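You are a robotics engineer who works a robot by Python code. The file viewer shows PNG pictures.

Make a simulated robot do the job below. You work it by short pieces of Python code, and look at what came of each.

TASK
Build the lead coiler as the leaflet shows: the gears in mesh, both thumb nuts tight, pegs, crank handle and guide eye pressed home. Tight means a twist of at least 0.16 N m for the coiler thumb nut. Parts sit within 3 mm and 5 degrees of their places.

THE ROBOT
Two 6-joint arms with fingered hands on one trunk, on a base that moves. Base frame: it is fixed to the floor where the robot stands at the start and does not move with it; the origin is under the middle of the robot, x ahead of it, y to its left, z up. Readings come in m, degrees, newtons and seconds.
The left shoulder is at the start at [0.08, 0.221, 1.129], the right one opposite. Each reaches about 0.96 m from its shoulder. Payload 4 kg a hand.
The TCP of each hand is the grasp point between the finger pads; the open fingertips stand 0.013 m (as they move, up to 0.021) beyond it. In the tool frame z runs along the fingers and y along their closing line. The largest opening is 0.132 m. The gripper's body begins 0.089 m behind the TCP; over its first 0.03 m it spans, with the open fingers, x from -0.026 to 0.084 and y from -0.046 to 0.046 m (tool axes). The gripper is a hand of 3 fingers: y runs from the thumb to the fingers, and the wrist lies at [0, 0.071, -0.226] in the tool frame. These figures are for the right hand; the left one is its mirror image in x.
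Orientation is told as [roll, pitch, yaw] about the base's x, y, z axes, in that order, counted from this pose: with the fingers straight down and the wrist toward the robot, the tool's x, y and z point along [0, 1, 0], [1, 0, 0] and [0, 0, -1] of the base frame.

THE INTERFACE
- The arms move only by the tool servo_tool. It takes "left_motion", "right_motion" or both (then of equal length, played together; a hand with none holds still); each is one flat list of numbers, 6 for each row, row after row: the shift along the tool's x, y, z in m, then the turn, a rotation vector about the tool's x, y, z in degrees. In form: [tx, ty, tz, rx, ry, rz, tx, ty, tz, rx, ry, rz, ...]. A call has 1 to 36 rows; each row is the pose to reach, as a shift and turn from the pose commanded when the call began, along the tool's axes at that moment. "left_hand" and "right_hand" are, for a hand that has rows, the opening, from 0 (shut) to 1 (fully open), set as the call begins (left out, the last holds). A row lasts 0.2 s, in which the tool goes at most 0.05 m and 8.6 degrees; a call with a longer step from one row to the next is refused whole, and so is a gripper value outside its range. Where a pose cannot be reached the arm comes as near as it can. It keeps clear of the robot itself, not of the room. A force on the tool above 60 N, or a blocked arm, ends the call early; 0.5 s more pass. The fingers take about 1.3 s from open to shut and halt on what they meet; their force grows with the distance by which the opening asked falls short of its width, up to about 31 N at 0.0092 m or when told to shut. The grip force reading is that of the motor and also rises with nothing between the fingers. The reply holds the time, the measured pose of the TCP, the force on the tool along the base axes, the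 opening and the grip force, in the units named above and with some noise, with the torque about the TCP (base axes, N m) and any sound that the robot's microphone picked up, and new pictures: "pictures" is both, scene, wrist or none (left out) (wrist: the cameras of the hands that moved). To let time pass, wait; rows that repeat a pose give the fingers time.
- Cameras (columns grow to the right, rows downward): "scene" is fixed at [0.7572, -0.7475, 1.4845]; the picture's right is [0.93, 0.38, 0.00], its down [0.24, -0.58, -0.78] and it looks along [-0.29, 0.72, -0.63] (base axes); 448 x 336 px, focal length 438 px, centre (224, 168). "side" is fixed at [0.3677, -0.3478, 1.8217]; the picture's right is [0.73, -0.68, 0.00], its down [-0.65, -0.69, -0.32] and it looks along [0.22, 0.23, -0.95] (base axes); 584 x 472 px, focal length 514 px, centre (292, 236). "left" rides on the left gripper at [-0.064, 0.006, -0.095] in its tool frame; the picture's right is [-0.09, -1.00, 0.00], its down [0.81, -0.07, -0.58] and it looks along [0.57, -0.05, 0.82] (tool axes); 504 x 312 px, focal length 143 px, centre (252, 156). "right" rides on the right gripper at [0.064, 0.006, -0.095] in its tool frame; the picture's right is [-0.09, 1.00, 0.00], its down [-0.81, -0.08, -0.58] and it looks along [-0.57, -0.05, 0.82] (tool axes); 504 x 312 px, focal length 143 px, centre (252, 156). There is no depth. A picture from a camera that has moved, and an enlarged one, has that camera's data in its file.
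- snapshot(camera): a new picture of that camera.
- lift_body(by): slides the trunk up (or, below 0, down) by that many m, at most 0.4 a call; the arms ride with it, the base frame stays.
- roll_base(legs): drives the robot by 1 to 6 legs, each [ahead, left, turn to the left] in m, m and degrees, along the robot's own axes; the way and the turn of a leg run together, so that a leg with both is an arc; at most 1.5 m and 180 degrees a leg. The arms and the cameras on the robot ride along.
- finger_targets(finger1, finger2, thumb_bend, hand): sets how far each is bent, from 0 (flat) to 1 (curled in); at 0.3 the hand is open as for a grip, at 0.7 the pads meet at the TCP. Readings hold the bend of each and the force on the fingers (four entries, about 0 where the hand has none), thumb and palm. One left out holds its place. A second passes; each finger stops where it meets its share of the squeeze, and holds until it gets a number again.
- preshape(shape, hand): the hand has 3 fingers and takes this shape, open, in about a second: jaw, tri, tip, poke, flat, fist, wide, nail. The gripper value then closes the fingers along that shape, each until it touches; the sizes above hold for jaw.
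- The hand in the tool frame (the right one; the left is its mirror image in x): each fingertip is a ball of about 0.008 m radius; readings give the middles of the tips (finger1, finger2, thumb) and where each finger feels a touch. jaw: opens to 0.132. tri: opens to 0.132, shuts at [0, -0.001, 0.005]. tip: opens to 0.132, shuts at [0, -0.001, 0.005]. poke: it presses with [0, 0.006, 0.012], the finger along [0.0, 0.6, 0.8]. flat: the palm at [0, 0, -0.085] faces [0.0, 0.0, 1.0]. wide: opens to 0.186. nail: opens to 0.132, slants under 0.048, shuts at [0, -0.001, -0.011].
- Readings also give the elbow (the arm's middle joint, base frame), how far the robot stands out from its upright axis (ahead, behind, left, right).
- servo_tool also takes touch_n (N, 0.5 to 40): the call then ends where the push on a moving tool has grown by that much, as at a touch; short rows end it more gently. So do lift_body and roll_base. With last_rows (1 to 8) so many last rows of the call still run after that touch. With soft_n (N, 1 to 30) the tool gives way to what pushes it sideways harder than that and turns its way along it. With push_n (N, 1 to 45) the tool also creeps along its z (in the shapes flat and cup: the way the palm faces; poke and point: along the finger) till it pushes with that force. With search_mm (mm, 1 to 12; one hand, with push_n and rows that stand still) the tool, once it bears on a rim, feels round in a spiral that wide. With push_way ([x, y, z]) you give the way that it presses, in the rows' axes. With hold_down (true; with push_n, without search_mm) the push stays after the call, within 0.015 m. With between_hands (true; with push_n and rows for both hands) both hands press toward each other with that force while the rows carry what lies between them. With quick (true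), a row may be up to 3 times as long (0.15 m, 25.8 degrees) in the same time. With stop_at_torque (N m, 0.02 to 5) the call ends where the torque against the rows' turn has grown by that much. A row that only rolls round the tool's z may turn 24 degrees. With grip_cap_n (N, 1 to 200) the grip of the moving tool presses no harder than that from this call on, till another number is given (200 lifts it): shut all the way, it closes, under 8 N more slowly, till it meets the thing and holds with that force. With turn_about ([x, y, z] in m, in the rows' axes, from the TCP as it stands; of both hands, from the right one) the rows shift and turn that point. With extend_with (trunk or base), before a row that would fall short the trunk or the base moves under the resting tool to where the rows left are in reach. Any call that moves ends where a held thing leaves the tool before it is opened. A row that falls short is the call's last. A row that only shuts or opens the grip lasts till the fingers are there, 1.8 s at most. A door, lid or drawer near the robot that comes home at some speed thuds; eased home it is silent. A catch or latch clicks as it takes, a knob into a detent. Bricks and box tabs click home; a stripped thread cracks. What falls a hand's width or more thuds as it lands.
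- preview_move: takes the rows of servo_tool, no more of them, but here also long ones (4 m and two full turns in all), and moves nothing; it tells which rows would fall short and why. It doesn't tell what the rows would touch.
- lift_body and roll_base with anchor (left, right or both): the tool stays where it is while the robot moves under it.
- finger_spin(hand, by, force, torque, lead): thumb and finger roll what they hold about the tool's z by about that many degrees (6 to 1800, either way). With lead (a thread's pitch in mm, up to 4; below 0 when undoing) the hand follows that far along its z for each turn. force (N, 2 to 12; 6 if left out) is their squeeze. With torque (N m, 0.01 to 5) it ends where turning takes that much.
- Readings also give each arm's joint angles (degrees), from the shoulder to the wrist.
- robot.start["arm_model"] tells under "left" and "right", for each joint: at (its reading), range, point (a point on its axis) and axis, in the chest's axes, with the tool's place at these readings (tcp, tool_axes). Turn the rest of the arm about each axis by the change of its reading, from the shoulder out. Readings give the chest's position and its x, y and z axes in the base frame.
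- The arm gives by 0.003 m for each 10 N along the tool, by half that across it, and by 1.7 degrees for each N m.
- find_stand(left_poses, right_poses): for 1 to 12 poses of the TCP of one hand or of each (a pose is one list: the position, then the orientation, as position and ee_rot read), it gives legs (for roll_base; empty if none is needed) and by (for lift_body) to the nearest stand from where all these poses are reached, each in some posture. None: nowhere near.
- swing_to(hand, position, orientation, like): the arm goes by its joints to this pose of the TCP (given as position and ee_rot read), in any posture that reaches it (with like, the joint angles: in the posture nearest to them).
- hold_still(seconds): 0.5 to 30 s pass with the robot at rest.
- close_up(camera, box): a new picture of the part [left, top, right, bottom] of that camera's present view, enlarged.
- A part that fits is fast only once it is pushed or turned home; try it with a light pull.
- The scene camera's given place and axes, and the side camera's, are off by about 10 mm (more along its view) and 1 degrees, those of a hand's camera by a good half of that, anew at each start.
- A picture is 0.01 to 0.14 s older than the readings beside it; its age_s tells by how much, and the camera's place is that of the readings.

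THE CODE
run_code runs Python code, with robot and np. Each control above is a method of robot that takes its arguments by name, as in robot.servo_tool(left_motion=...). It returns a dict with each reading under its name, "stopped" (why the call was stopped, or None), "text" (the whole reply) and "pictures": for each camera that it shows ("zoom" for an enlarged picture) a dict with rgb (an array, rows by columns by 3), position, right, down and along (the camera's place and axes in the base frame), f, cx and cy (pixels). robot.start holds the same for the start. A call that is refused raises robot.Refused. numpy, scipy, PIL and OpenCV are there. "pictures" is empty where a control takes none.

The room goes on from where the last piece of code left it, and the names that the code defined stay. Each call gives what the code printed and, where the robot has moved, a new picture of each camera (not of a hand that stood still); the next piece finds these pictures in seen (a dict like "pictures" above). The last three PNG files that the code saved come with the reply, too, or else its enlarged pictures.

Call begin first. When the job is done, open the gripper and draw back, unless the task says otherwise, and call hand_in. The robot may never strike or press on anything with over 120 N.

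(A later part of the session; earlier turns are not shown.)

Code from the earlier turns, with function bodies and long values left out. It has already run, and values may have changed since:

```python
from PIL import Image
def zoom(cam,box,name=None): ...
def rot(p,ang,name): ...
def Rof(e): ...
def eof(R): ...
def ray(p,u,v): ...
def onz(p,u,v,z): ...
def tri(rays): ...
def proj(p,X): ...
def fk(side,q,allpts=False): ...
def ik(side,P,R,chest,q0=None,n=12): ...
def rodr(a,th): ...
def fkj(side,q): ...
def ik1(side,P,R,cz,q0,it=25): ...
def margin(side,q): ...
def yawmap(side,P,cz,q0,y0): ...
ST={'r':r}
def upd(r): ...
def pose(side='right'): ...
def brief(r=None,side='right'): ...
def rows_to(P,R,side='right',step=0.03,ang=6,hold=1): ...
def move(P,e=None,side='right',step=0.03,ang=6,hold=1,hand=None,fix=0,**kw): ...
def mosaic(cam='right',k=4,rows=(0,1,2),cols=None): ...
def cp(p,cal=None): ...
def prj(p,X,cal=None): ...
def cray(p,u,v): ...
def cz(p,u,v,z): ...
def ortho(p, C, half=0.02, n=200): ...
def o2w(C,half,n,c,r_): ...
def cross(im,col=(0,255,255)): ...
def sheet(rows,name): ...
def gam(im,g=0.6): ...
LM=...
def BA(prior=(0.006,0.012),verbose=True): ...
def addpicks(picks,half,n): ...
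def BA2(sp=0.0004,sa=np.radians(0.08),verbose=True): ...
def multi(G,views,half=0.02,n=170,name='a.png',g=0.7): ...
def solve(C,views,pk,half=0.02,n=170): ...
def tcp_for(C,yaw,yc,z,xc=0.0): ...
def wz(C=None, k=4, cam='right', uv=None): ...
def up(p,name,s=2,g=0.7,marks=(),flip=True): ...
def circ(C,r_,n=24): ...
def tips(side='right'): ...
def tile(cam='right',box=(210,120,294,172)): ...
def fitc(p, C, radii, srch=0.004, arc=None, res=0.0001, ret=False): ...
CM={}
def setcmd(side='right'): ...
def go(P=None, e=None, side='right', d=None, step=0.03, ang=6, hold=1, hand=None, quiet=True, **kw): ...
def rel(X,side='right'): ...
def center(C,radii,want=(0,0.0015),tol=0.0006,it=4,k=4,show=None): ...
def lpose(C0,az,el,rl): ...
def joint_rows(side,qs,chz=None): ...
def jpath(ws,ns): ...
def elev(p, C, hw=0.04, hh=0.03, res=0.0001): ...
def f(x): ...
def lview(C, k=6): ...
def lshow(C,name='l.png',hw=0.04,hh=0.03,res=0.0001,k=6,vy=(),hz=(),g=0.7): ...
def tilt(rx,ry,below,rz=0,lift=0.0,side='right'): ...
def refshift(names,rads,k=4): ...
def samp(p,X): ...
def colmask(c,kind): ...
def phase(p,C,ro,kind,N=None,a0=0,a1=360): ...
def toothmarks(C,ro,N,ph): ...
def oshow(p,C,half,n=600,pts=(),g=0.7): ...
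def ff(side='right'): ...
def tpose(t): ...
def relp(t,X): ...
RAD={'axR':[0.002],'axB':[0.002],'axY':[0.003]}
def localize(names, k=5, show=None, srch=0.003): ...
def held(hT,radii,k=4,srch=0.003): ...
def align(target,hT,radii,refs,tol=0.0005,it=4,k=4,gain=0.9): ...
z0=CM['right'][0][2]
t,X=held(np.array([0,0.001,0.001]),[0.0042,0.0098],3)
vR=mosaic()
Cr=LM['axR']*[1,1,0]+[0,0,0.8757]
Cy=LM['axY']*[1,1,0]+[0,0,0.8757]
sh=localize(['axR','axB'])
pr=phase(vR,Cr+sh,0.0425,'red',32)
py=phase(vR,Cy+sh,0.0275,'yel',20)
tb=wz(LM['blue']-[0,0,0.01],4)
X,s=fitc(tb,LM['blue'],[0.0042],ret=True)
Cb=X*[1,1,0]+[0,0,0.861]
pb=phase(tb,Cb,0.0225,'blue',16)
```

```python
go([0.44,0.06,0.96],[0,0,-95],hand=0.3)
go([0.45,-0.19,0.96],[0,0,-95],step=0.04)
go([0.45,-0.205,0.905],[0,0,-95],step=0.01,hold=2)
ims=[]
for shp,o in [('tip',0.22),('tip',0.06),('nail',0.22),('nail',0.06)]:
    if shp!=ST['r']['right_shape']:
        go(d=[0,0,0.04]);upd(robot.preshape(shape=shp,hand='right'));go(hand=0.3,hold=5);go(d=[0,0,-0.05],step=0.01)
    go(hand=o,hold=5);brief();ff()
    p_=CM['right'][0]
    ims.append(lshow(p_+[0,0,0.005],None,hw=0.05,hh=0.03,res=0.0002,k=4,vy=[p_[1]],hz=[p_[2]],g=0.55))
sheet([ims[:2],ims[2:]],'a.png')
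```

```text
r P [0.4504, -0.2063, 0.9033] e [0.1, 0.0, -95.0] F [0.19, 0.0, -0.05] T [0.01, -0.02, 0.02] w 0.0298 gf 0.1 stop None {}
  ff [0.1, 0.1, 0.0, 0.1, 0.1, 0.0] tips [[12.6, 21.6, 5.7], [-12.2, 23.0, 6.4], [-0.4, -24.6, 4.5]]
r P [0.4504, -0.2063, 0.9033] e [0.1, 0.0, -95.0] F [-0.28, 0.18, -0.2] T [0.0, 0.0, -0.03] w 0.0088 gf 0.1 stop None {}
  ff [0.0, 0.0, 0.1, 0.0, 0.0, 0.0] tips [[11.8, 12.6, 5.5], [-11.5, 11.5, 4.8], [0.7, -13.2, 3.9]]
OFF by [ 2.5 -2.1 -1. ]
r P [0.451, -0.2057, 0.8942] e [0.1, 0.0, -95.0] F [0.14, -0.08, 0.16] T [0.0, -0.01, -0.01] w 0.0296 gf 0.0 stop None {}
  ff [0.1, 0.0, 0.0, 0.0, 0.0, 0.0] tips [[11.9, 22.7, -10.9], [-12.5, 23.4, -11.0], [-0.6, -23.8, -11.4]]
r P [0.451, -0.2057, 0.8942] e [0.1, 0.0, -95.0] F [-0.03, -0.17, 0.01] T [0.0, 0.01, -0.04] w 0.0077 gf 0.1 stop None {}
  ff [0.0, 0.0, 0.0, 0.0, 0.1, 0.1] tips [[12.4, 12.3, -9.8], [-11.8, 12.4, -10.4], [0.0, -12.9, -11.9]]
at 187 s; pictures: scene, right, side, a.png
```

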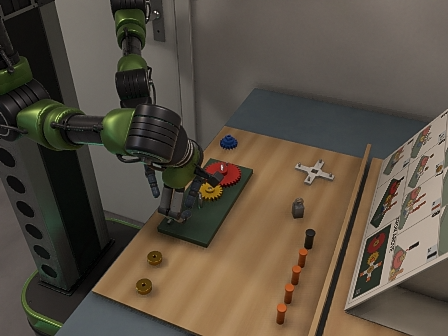

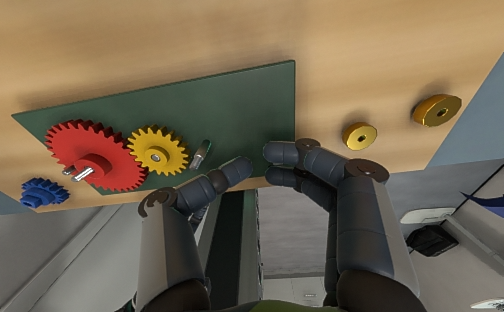

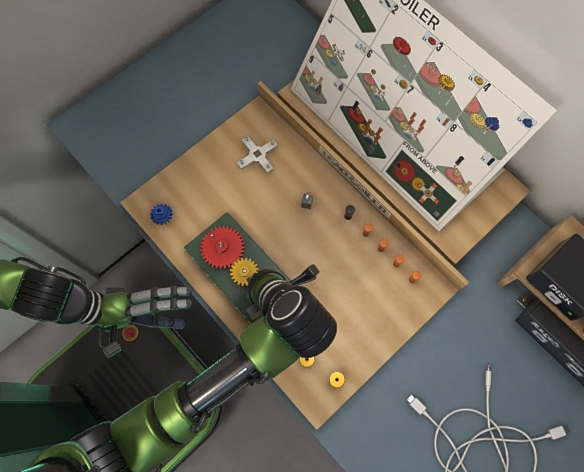

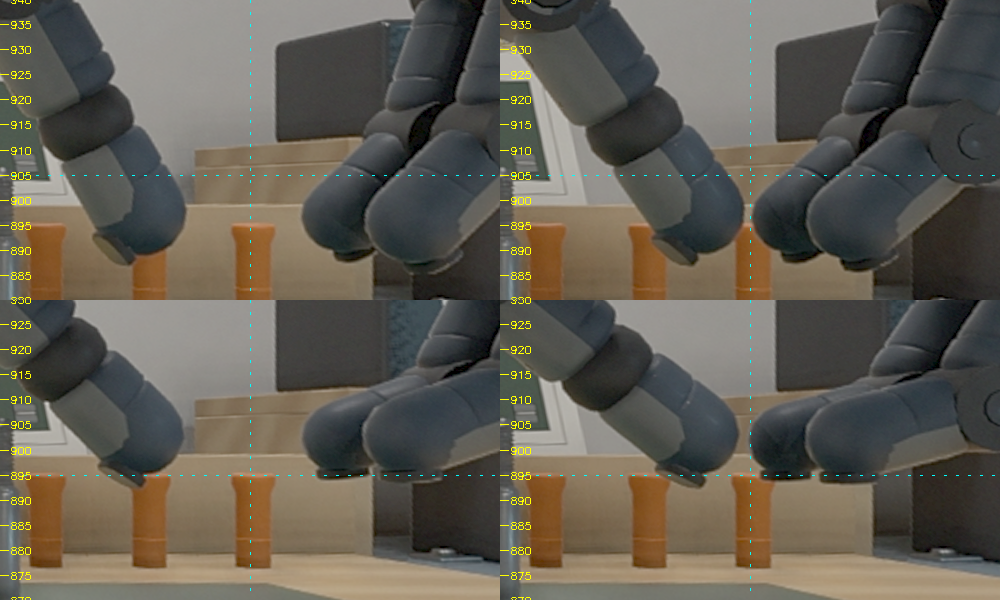

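```python
go(d=[0,0,0.06],step=0.015)
upd(robot.preshape(shape='tip',hand='right'))
yaw=-96.9;LM['blue']=np.array([0.419,0.0937,0.8755])
go(tcp_for(LM['blue'],yaw,0.001,0.955),[0,0,yaw],step=0.04,hand=0.44)
go(tcp_for(LM['blue'],yaw,0.001,0.895),step=0.01,hold=2);brief()
def look(C,radii,k=4,srch=0.004):
    t=wz(C,k);X,s=fitc(t,C,radii,ret=True,srch=srch);e=relp(t,X);print('seen',X,'in tool',(e*1000).round(2),round(s,2));return t,X,e
def center(C,radii,want=(0,0.001),tol=0.0006,it=3,k=4):
    for i in range(it):
        t,X,e=look(C,radii,k);dt=e[:2]-np.array(want)
        if np.linalg.norm(dt)<tol or i==it-1: break
        d=CM['right'][1][:,:2]@dt*0.9;d[2]=0;go(d=d,hold=2)
    return t,X
t,X=center(LM['blue'],[0.0042])
up(t,'a.png',marks=[circ(X,0.0042)],g=0.5)
```

```text
r P [0.4204, 0.0944, 0.8953] e [0.2, 0.3, -96.9] F [-0.07, 0.34, -0.26] T [0.02, 0.01, 0.01] w 0.0582 gf 0.0 stop None {}
seen [0.4206 0.0935 0.8755] in tool [-0.58  1.24 19.13] 0.77
seen [0.4207 0.0935 0.8755] in tool [-0.26  1.37 19.02] 0.77
at 194 s; pictures: scene, right, side, a.png
```

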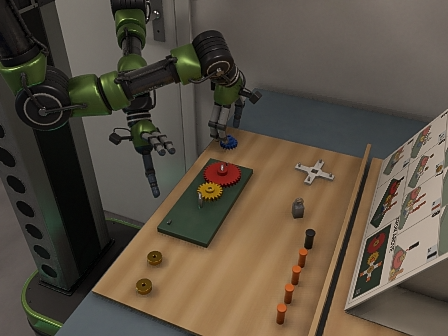

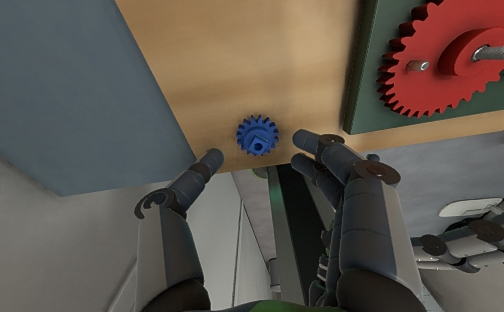

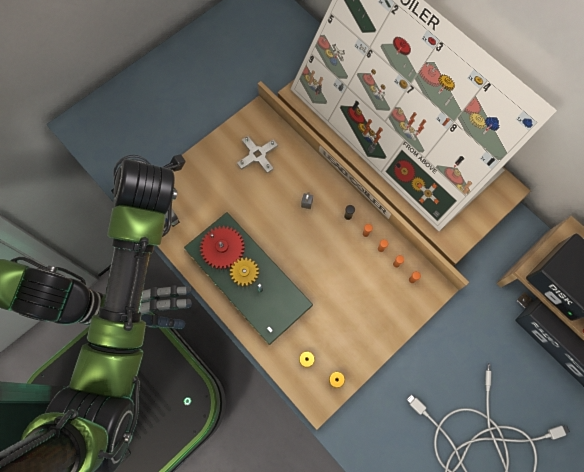

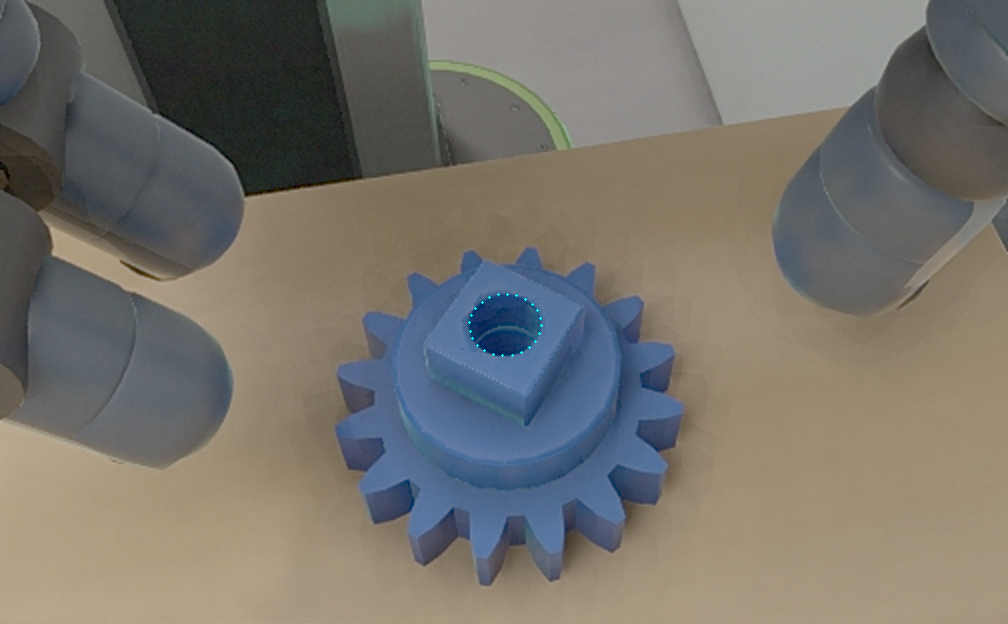

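```python
go(d=[0,0,0.871-CM['right'][0][2]],step=0.006,hold=1)
r=go(d=[0,0,-0.010],step=0.0007,touch_n=2.5);brief();ff()
r=go(hand=0,grip_cap_n=9,hold=10);brief();ff()
t,X,e=look(LM['blue'],[0.0042]);hubT=e
go(d=[0,0,0.012],step=0.003,hold=2);brief();ff()
go(d=[0,0,0.075],step=0.012,hold=2);brief();ff()
t,X=held(hubT,[0.0042]);up(t,'a.png',marks=[circ(X,0.0042)],g=0.5)
```

```text
STOP: stopped in row 10 (right hand): the force on the tool changed by as much as was asked; the commanded pose now lies on the row's line, as far along as the tool got
r P [0.4195, 0.0936, 0.8684] e [0.1, 0.2, -96.9] F [-0.3, 0.0, 1.4] T [-0.05, 0.0, -0.01] w 0.0576 gf 0.1 stop stopped in row 10 (right hand): the force on the tool changed by as much as was asked; the commanded pose now lies on the row's line, as far along as the tool got {}
  ff [0.1, 1.0, 0.0, 0.0, 0.0, 0.0] tips [[12.5, 37.3, 5.0], [-12.0, 37.2, 6.7], [-0.6, -38.7, 3.7]]
r P [0.4195, 0.0938, 0.8681] e [0.3, 0.2, -96.8] F [0.08, -0.08, 1.36] T [0.0, 0.01, 0.04] w 0.0361 gf 9.2 stop None {}
  ff [4.5, 4.2, 0.0, 0.0, 9.3, 0.1] tips [[12.3, 26.7, 4.4], [-12.3, 27.4, 5.5], [-0.7, -24.2, 3.9]]
seen [0.4184 0.0916 0.8755] in tool [-0.62  2.54 -9.26] 0.77
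OFF by [ 2.2  0.8 -2.9]
r P [0.4217, 0.0944, 0.8775] e [0.3, 0.2, -96.8] F [0.42, 0.07, -0.24] T [0.0, 0.02, 0.04] w 0.0358 gf 9.0 stop None {}
  ff [4.5, 4.0, 0.0, 0.0, 8.9, 0.0] tips [[12.3, 26.7, 4.4], [-12.3, 27.4, 5.5], [-0.7, -24.2, 3.9]]
r P [0.4202, 0.0943, 0.9527] e [0.3, 0.3, -96.8] F [0.08, -0.27, -0.29] T [-0.03, 0.0, 0.0] w 0.0358 gf 8.8 stop None {}
  ff [4.5, 4.0, 0.1, 0.1, 9.0, 0.0] tips [[12.3, 26.7, 4.4], [-12.3, 27.4, 5.5], [-0.7, -24.2, 3.9]]
held [0.4181 0.0922 0.9627] in tool [-0.2   2.69 -9.26] 0.77
at 204 s; pictures: scene, right, side, a.png
```

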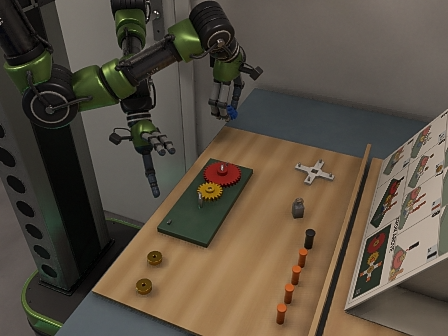

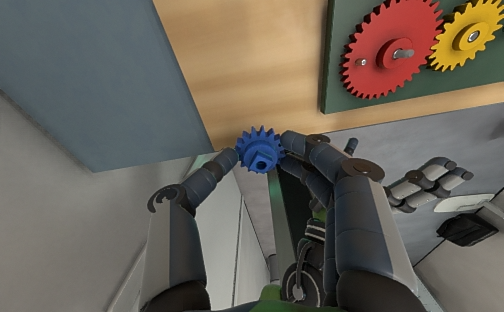

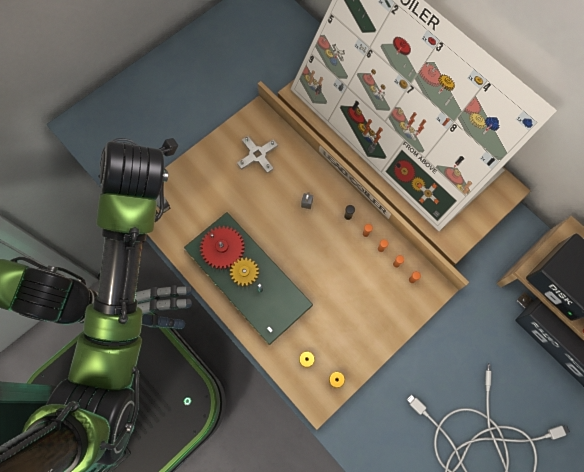

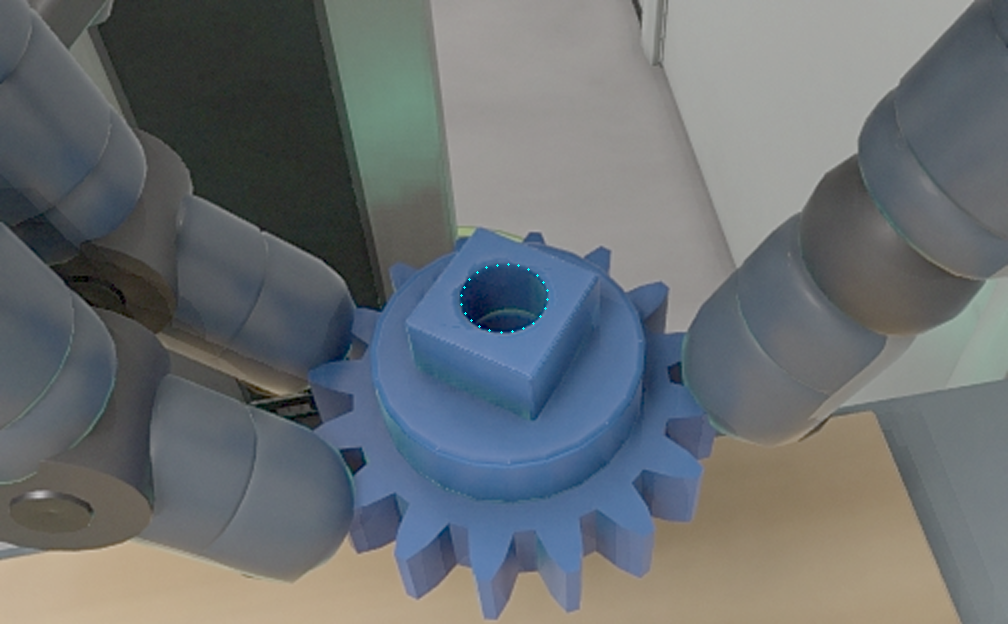

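```python
hubT=relp(t,X);yaw=-143.3;R=Rof([0,0,yaw]);P=LM['axB']-R@hubT;P[2]=0.955
go([0.47,0.04,0.96],[0,0,-105],step=0.02)
go(P,[0,0,yaw],step=0.02,hold=2)
P[2]=0.927;go(P,step=0.006,hold=3);brief();ff()
RAD['axY']=[0.0042,0.0098];LM['axY']=np.array([0.4594,-0.1121,0.8818])
sh=localize(['axR','axY'],show='c.png');t,X=held(hubT,[0.0042]);print('error',(X-sh-LM['axB'])*1000)
pb=phase(t,X-[0,0,0.016],0.0225,'blue',16);print(pb)
sheet([[oshow(t,X,0.03,500,[X],0.5),oshow(t,X-[0,0,0.016],0.03,500,[toothmarks(X-[0,0,0.016],0.0225,*pb[:2])],0.5)]],'b.png')
_=lshow(LM['axB']+[0,0,0.005],'a.png',hw=0.05,k=4,vy=[LM['axB'][1]],hz=[LM['axB'][2]],g=0.55)
```

```text
OFF by [ 0.8  0.7 -3.3]
OFF by [ 0.2853  0.672  -3.6   ]
r P [0.4609, -0.1553, 0.9234] e [-0.2, 0.3, -143.3] F [-0.22, 0.2, -0.19] T [0.0, -0.01, 0.03] w 0.0351 gf 9.0 stop None {}
  ff [4.2, 4.1, 0.1, 0.0, 9.1, 0.1] tips [[11.9, 26.0, 5.8], [-12.0, 25.5, 5.0], [-0.2, -25.8, 4.2]]
  axR [-0.3  0.1  0. ] 0.56
  axY [ 1.  -0.3  0. ] 0.28
  frame shift [ 0.36 -0.21  0.05]
held [ 0.4587 -0.1579  0.9334] in tool [ 0.02  2.23 -9.26] 0.77
error [-0.0226 -0.3056 27.2086]
(16, np.float64(4.370484094926447), np.float64(0.05705154649492048))
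at 210 s; pictures: scene, right, side, c.png, b.png, a.png
```

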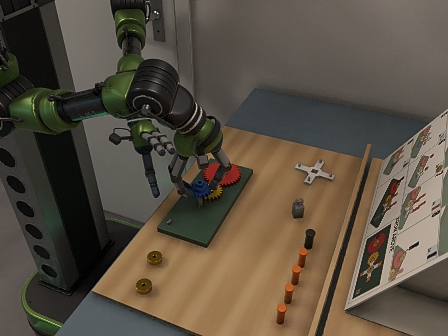

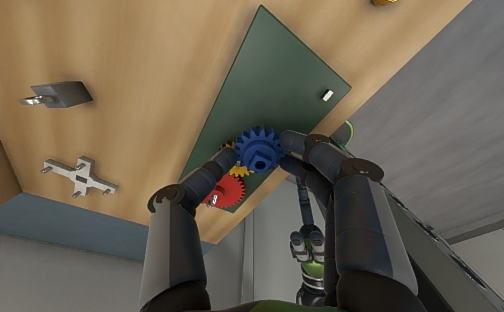

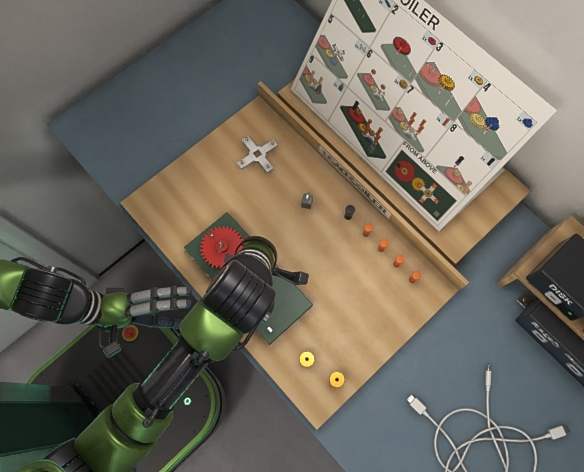

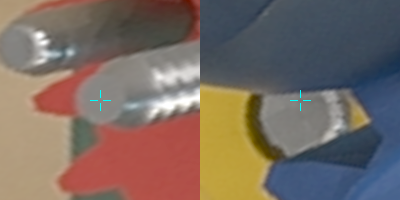

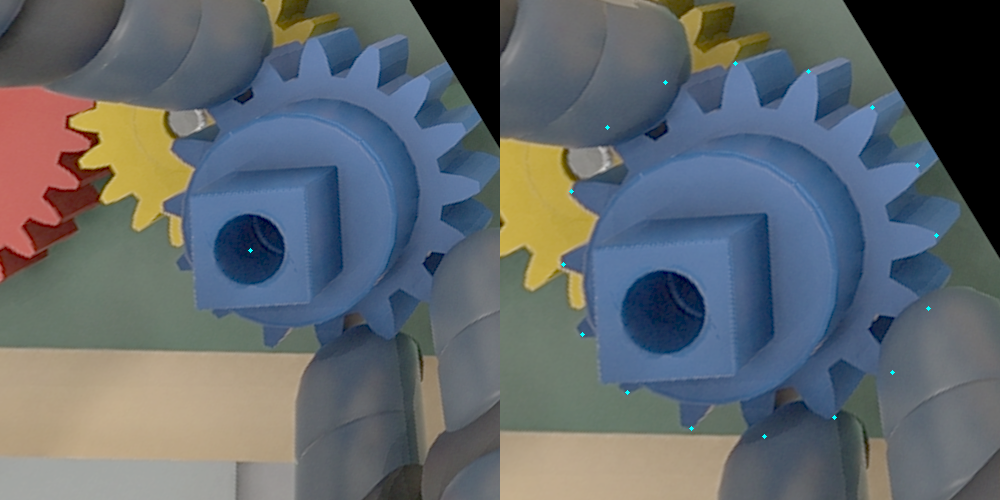

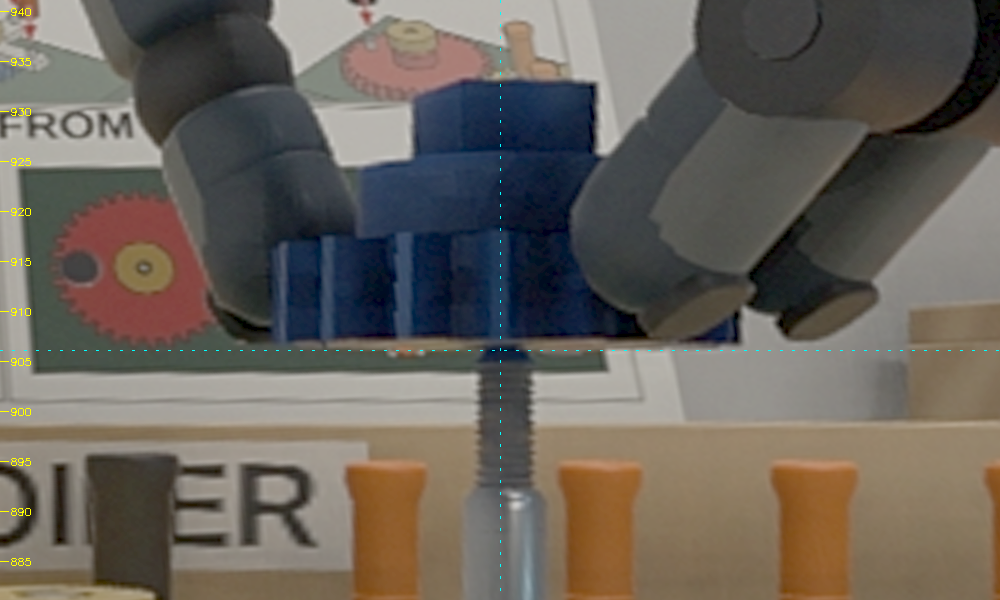

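```python
CM['right']=(CM['right'][0]-[0,0,0.003],CM['right'][1])
z0=CM['right'][0][2]
r=go(d=[0,0,-0.020],step=0.001,touch_n=3);brief();ff()
if not r['stopped']:
    r=go(d=[0,0,-0.019],step=0.001,touch_n=3);brief();ff()
print('travel',(z0-pose()[0][2])*1000)
_=lshow(LM['axB']+[0,0.005,-0.018],'a.png',hw=0.05,k=4,vy=[LM['axB'][1]],hz=[0.8657],g=0.55)
t,X=held(hubT,[0.0042],3);up(t,'b.png')
```

```text
r P [0.4616, -0.1555, 0.9032] e [-0.2, 0.3, -143.3] F [-0.3, -0.2, -0.6] T [0.01, 0.0, 0.0] w 0.0353 gf 9.6 stop None {}
  ff [4.5, 4.2, 0.1, 0.0, 9.2, 0.1] tips [[11.9, 26.0, 5.8], [-12.0, 25.5, 5.0], [-0.2, -25.8, 4.2]]
r P [0.4613, -0.1549, 0.886] e [-0.2, 0.3, -143.3] F [1.7, -1.9, 0.1] T [-0.03, -0.02, 0.01] w 0.0352 gf 9.5 stop None {}
  ff [4.8, 4.4, 0.0, 0.0, 9.3, 0.0] tips [[11.9, 26.0, 5.8], [-12.0, 25.5, 5.0], [-0.2, -25.8, 4.2]]
travel 38.000000000000036
held [ 0.4587 -0.1574  0.8934] in tool [ 0.5   2.09 -9.26] 0.53
at 219 s; pictures: scene, right, side, a.png, b.png
```

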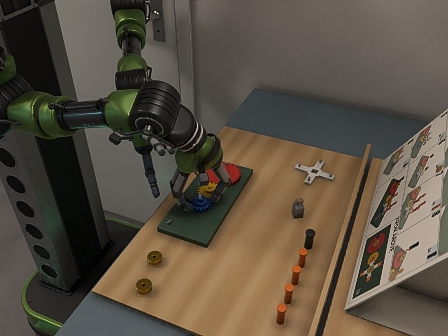

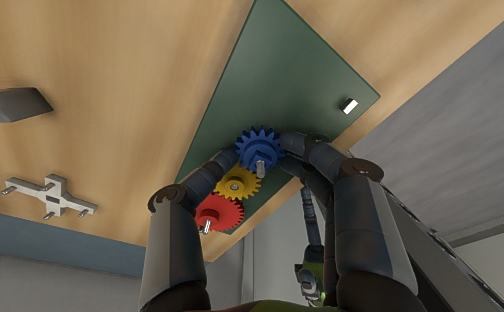

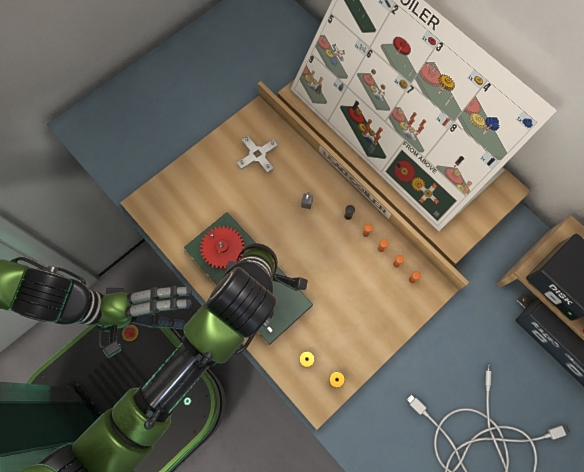

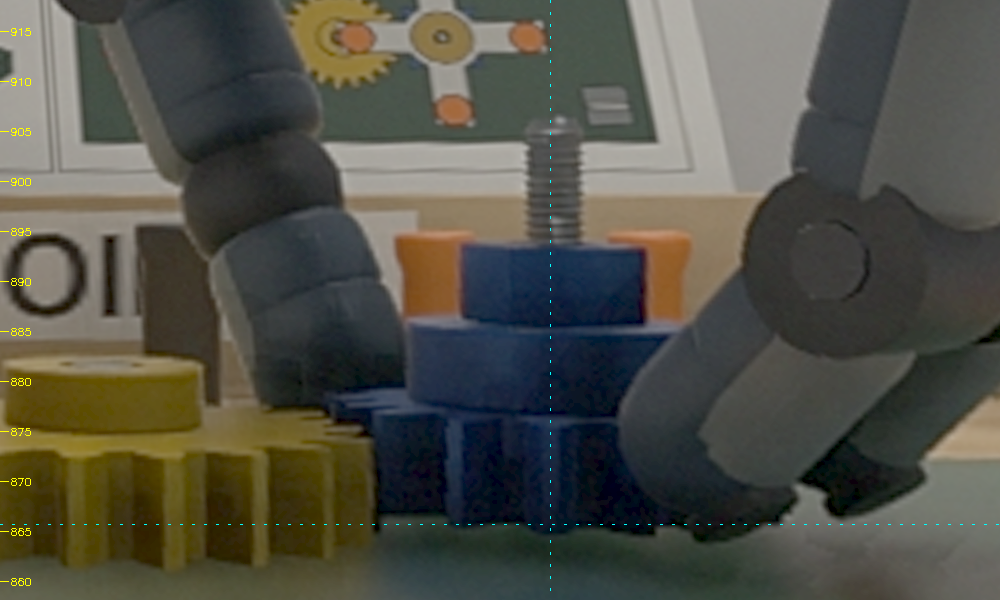

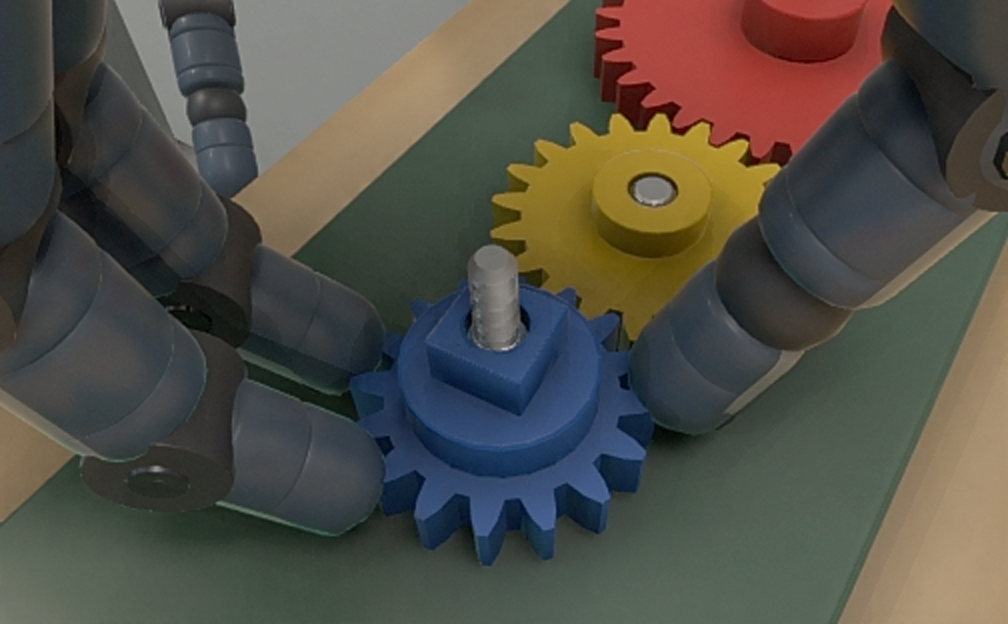

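```python
go(hand=0.39,hold=5);brief();ff()
go(d=[0,0,0.045],step=0.008)
go([0.49,-0.165,0.945],[0,0,-131],hold=3,hand=0.8);brief()
vR=mosaic()
Image.fromarray(oshow(vR,[0.46,-0.11,0.8757],0.085,900)).save('b.png')
_=lshow(LM['axB']+[0,0.005,-0.018],'a.png',hw=0.05,k=4,vy=[LM['axB'][1]],hz=[0.8657],g=0.55)
for cz_ in (1.437,1.40,1.36):
    print(cz_,yawmap('right',np.array([0.647,0.06,0.867]),cz_,[-20,25,0,70,30,-85,130],-120),yawmap('right',np.array([0.458,-0.157,0.93]),cz_,ST['r']['right_joint angles'],-130))
```

```text
r P [0.461, -0.1544, 0.8858] e [-0.2, 0.3, -143.3] F [0.15, -0.34, -0.01] T [-0.01, -0.01, -0.02] w 0.0514 gf 0.1 stop None {}
  ff [0.0, 0.0, 0.0, 0.1, 0.1, 0.0] tips [[12.4, 33.0, 5.8], [-11.4, 32.7, 5.1], [-0.2, -34.7, 4.2]]
r P [0.4897, -0.1644, 0.9454] e [-0.2, 0.1, -131.0] F [-0.11, -0.1, 0.01] T [0.0, -0.01, 0.01] w 0.1059 gf 0.0 stop None {}
1.437 [[-140, -70]] [[-160, -90], [100, 180]]
1.4 [[-140, -60]] [[-160, -90], [110, 180]]
1.36 [[-140, -40]] [[-160, -100], [120, 170]]
at 224 s; pictures: scene, right, side, b.png, a.png
```

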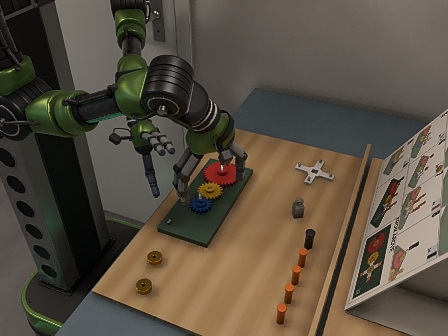

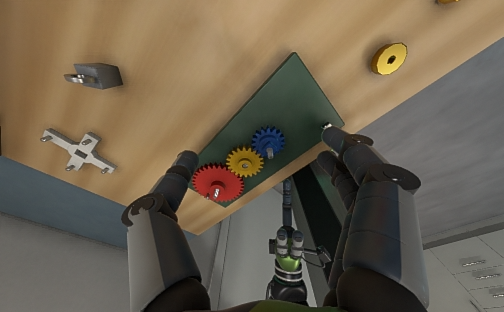

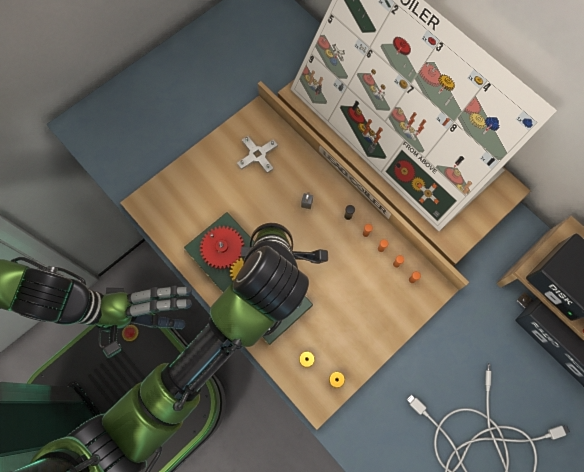

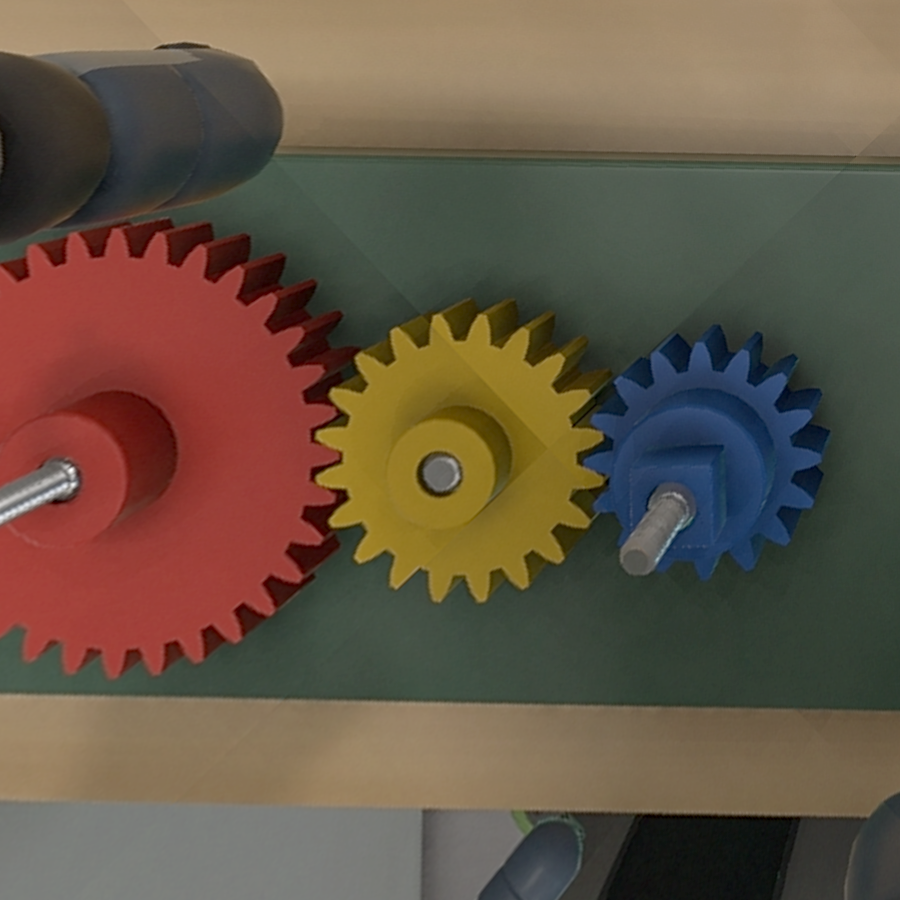

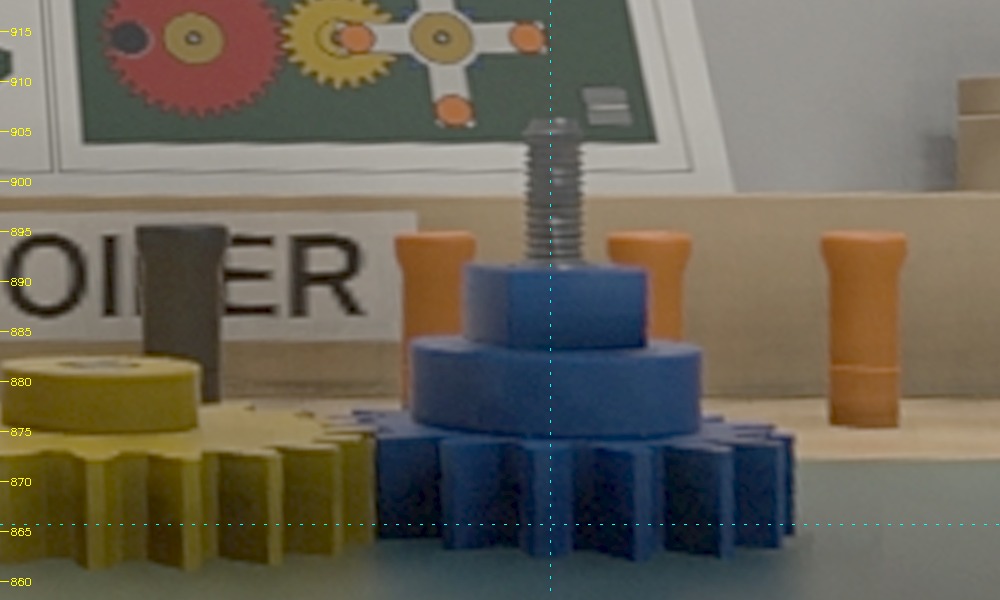

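```python
for y in (-135,-141,-145):
    q=ik1('right',np.array([0.643,0.056,0.867]),Rof([0,0,y]),1.437,[-20,25,0,70,30,-85,130]);print(y,q)
go(d=[0,0,0.015])
go([0.632,0.05,0.955],[0,0,-135],step=0.04)
go([0.632,0.05,0.915],[0,0,-135],step=0.01,hold=3);brief();print(ST['r']['right_joint angles'])
tc=wz(LM['cross'],3)
C=np.array([0.6471,0.0601,0.858])
Image.fromarray(oshow(tc,C,0.05,1000,[C])).save('a.png')
_=lshow(C+[0,0,0.0],'b.png',hw=0.06,hh=0.02,res=0.00012,k=6,vy=[C[1]],hz=[0.851])
```

```text
-135 [-23.8822  29.6063   0.      60.3226  16.8672 -53.185  153.2478]
-141 [-24.6048  29.1438   0.      61.0856  11.7783 -51.8127 161.5598]
-145 [-25.0987  28.9477   0.      61.3958   8.2147 -51.1508 167.2389]
OFF by [-1.1  2.9  2.4]
r P [0.6328, 0.0509, 0.9164] e [0.2, 0.2, -134.8] F [-0.24, 0.1, 0.16] T [0.0, 0.0, -0.01] w 0.1062 gf 0.1 stop None {}
[-23.9, 26.8, 0.0, 73.4, 15.1, -62.7, 156.3]
at 228 s; pictures: scene, right, side, a.png, b.png
```

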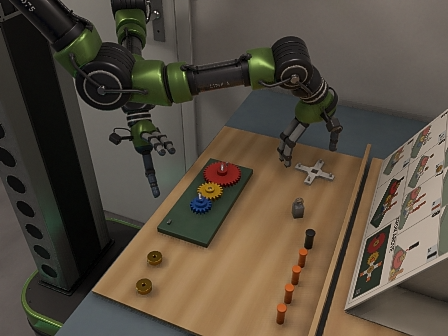

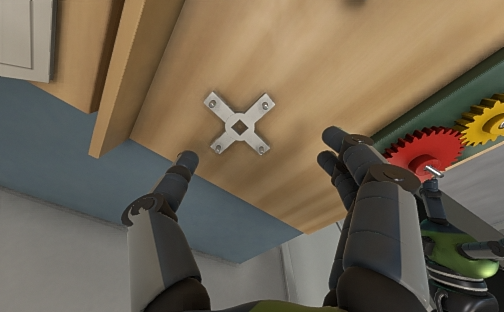

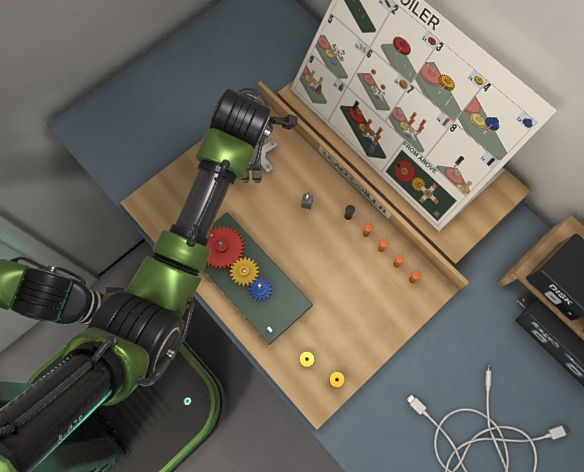

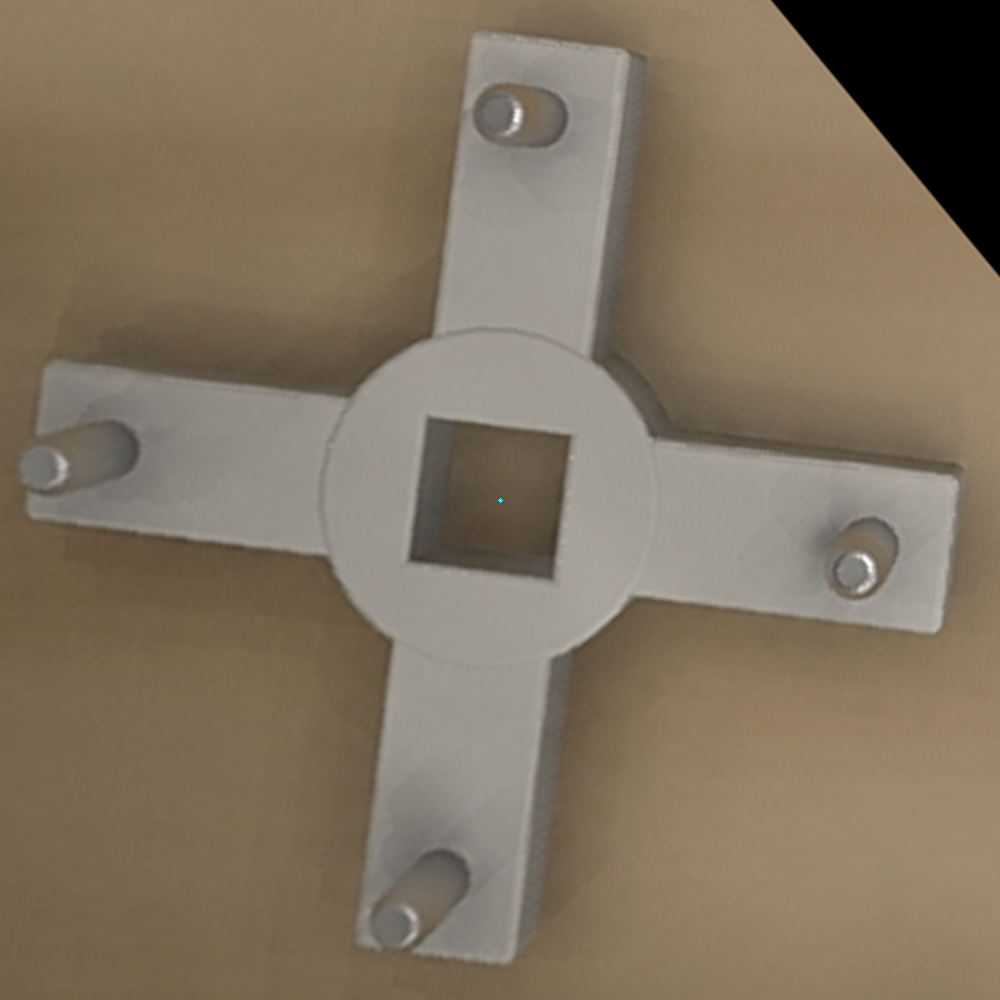

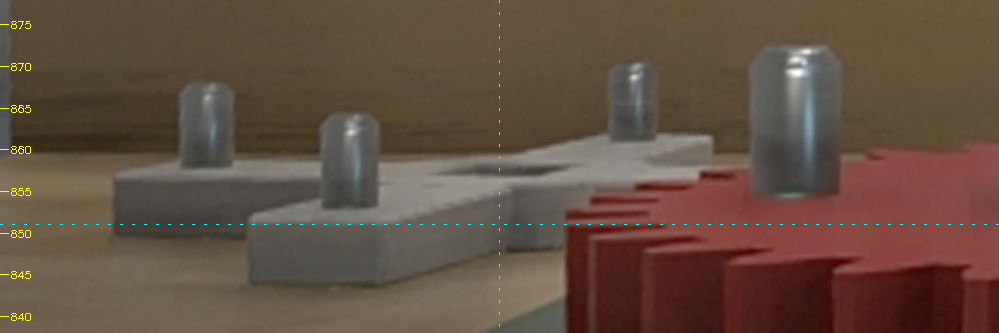

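```python
LM['cross']=np.array([0.6473,0.061,0.858])
upd(robot.preshape(shape='nail',hand='right'))
yaw=-142.2
go(tcp_for(LM['cross'],yaw,-0.0057,0.90),[0,0,yaw],step=0.01,hand=0.35,hold=6);brief();ff()
go(d=[0,0,-0.026],step=0.006,hold=2);brief()
t,X=center(LM['cross'],[0.017],want=(0,-0.0057),k=3)
up(t,'a.png',marks=[circ(X,0.017)]+list(tips()))
```

```text
r P [0.6434, 0.0573, 0.9019] e [0.2, 0.4, -142.3] F [0.12, -0.08, -0.06] T [0.04, 0.0, 0.01] w 0.0454 gf 0.1 stop None {}
  ff [0.0, 0.0, 0.1, 0.0, 0.0, 0.0] tips [[12.5, 31.0, -9.7], [-11.8, 31.5, -10.9], [0.3, -32.2, -10.8]]
r P [0.6432, 0.059, 0.876] e [0.1, 0.3, -142.4] F [0.07, 0.38, -0.32] T [0.04, -0.02, 0.02] w 0.0455 gf 0.1 stop None {}
seen [0.6485 0.0605 0.858 ] in tool [ 1.13 -5.42 16.73] 0.5
seen [0.6487 0.0615 0.858 ] in tool [-0.56 -5.87 15.47] 0.49
at 234 s; pictures: scene, right, side, a.png
```

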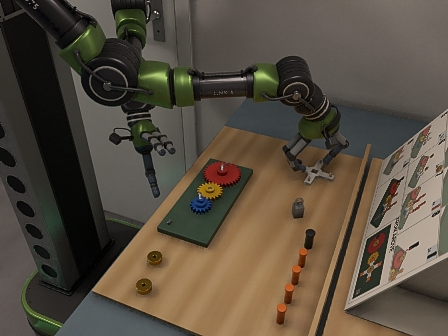

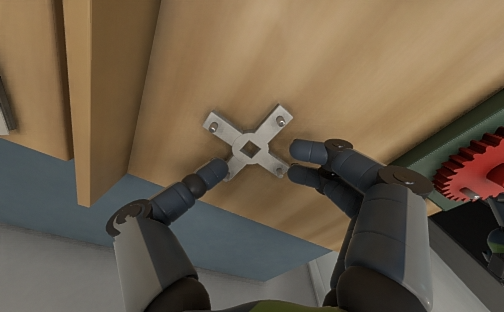

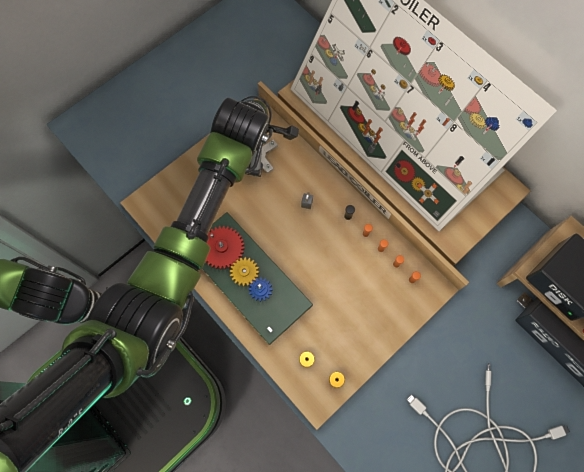

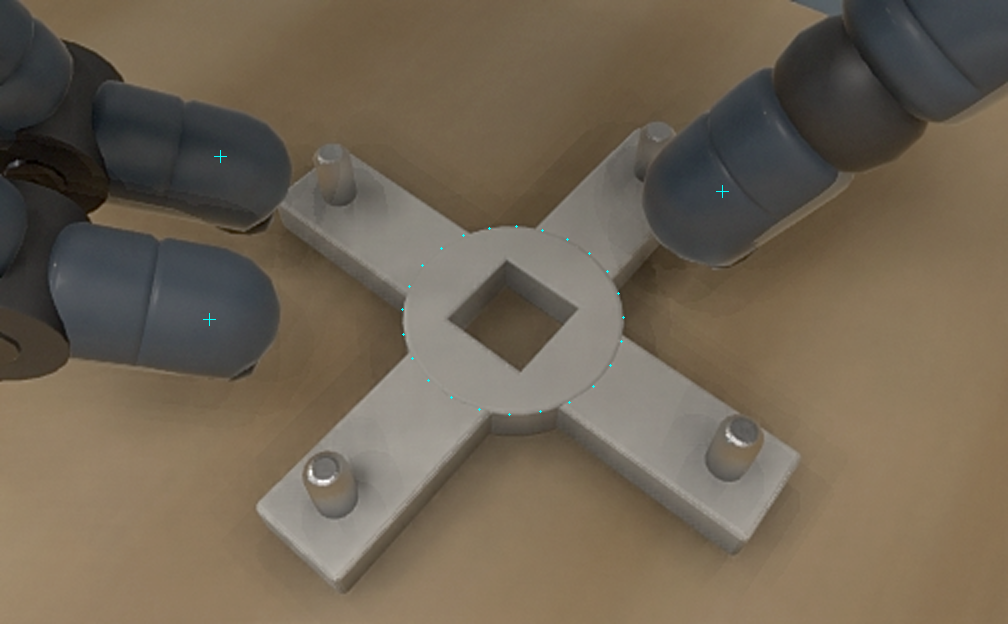

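```python
go(d=[0,0,-0.013],step=0.004,touch_n=2)
r=go(d=[0,0,-0.016],step=0.0007,touch_n=3);brief();ff()
t,X,e=look(LM['cross'],[0.017],3);up(t,'a.png')
assert pose()[0][2]<0.855
r=go(hand=0,grip_cap_n=5,push_n=3,hold=10);brief();ff()
t,X,e=look(LM['cross'],[0.017],3);hubT=e
go(d=[0,0,0.016],step=0.004,hold=3);brief();ff()
t,X=held(hubT,[0.017],3);up(t,'b.png',marks=[circ(X,0.017)])
_=lshow(LM['cross']+[0,0,0.01],'c.png',hw=0.06,hh=0.025,res=0.00012,k=6,vy=[C[1]],hz=[0.851])
```

```text
STOP: stopped in row 22 (right hand): the force on the tool changed by as much as was asked; the commanded pose now lies on the row's line, as far along as the tool got
r P [0.6438, 0.0569, 0.8501] e [0.2, 0.3, -142.5] F [-0.2, 0.0, -0.2] T [0.02, -0.02, 0.02] w 0.0461 gf 0.0 stop stopped in row 22 (right hand): the force on the tool changed by as much as was asked; the commanded pose now lies on the row's line, as far along as the tool got {}
  ff [0.1, 0.1, 0.0, 0.0, 0.3, 0.0] tips [[12.5, 31.0, -9.7], [-11.8, 31.5, -10.9], [0.8, -31.2, -11.1]]
seen [0.6471 0.0612 0.858 ] in tool [ 0.58 -5.52 -9.24] 0.42
r P [0.6444, 0.0573, 0.8489] e [0.2, 0.3, -142.5] F [0.07, -0.41, 3.19] T [-0.01, -0.02, 0.0] w 0.0397 gf 5.0 stop None {}
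  ff [2.5, 2.6, 0.1, 0.1, 5.6, 0.1] tips [[11.4, 27.0, -11.0], [-12.9, 27.3, -11.3], [-0.5, -28.6, -12.9]]
seen [0.647  0.0606 0.858 ] in tool [-0.51 -3.99 -8.57] 0.4
r P [0.644, 0.0583, 0.8643] e [0.2, 0.3, -142.5] F [0.26, -0.06, -0.24] T [-0.01, 0.01, 0.01] w 0.0391 gf 5.4 stop None {}
  ff [2.2, 2.0, 0.0, 0.1, 3.4, 0.1] tips [[11.4, 27.0, -11.0], [-12.9, 27.3, -11.3], [-0.5, -28.6, -12.9]]
held [0.6466 0.0594 0.8727] in tool [ 0.22 -4.44 -8.56] 0.41
at 245 s; pictures: scene, right, side, a.png, b.png, c.png
```

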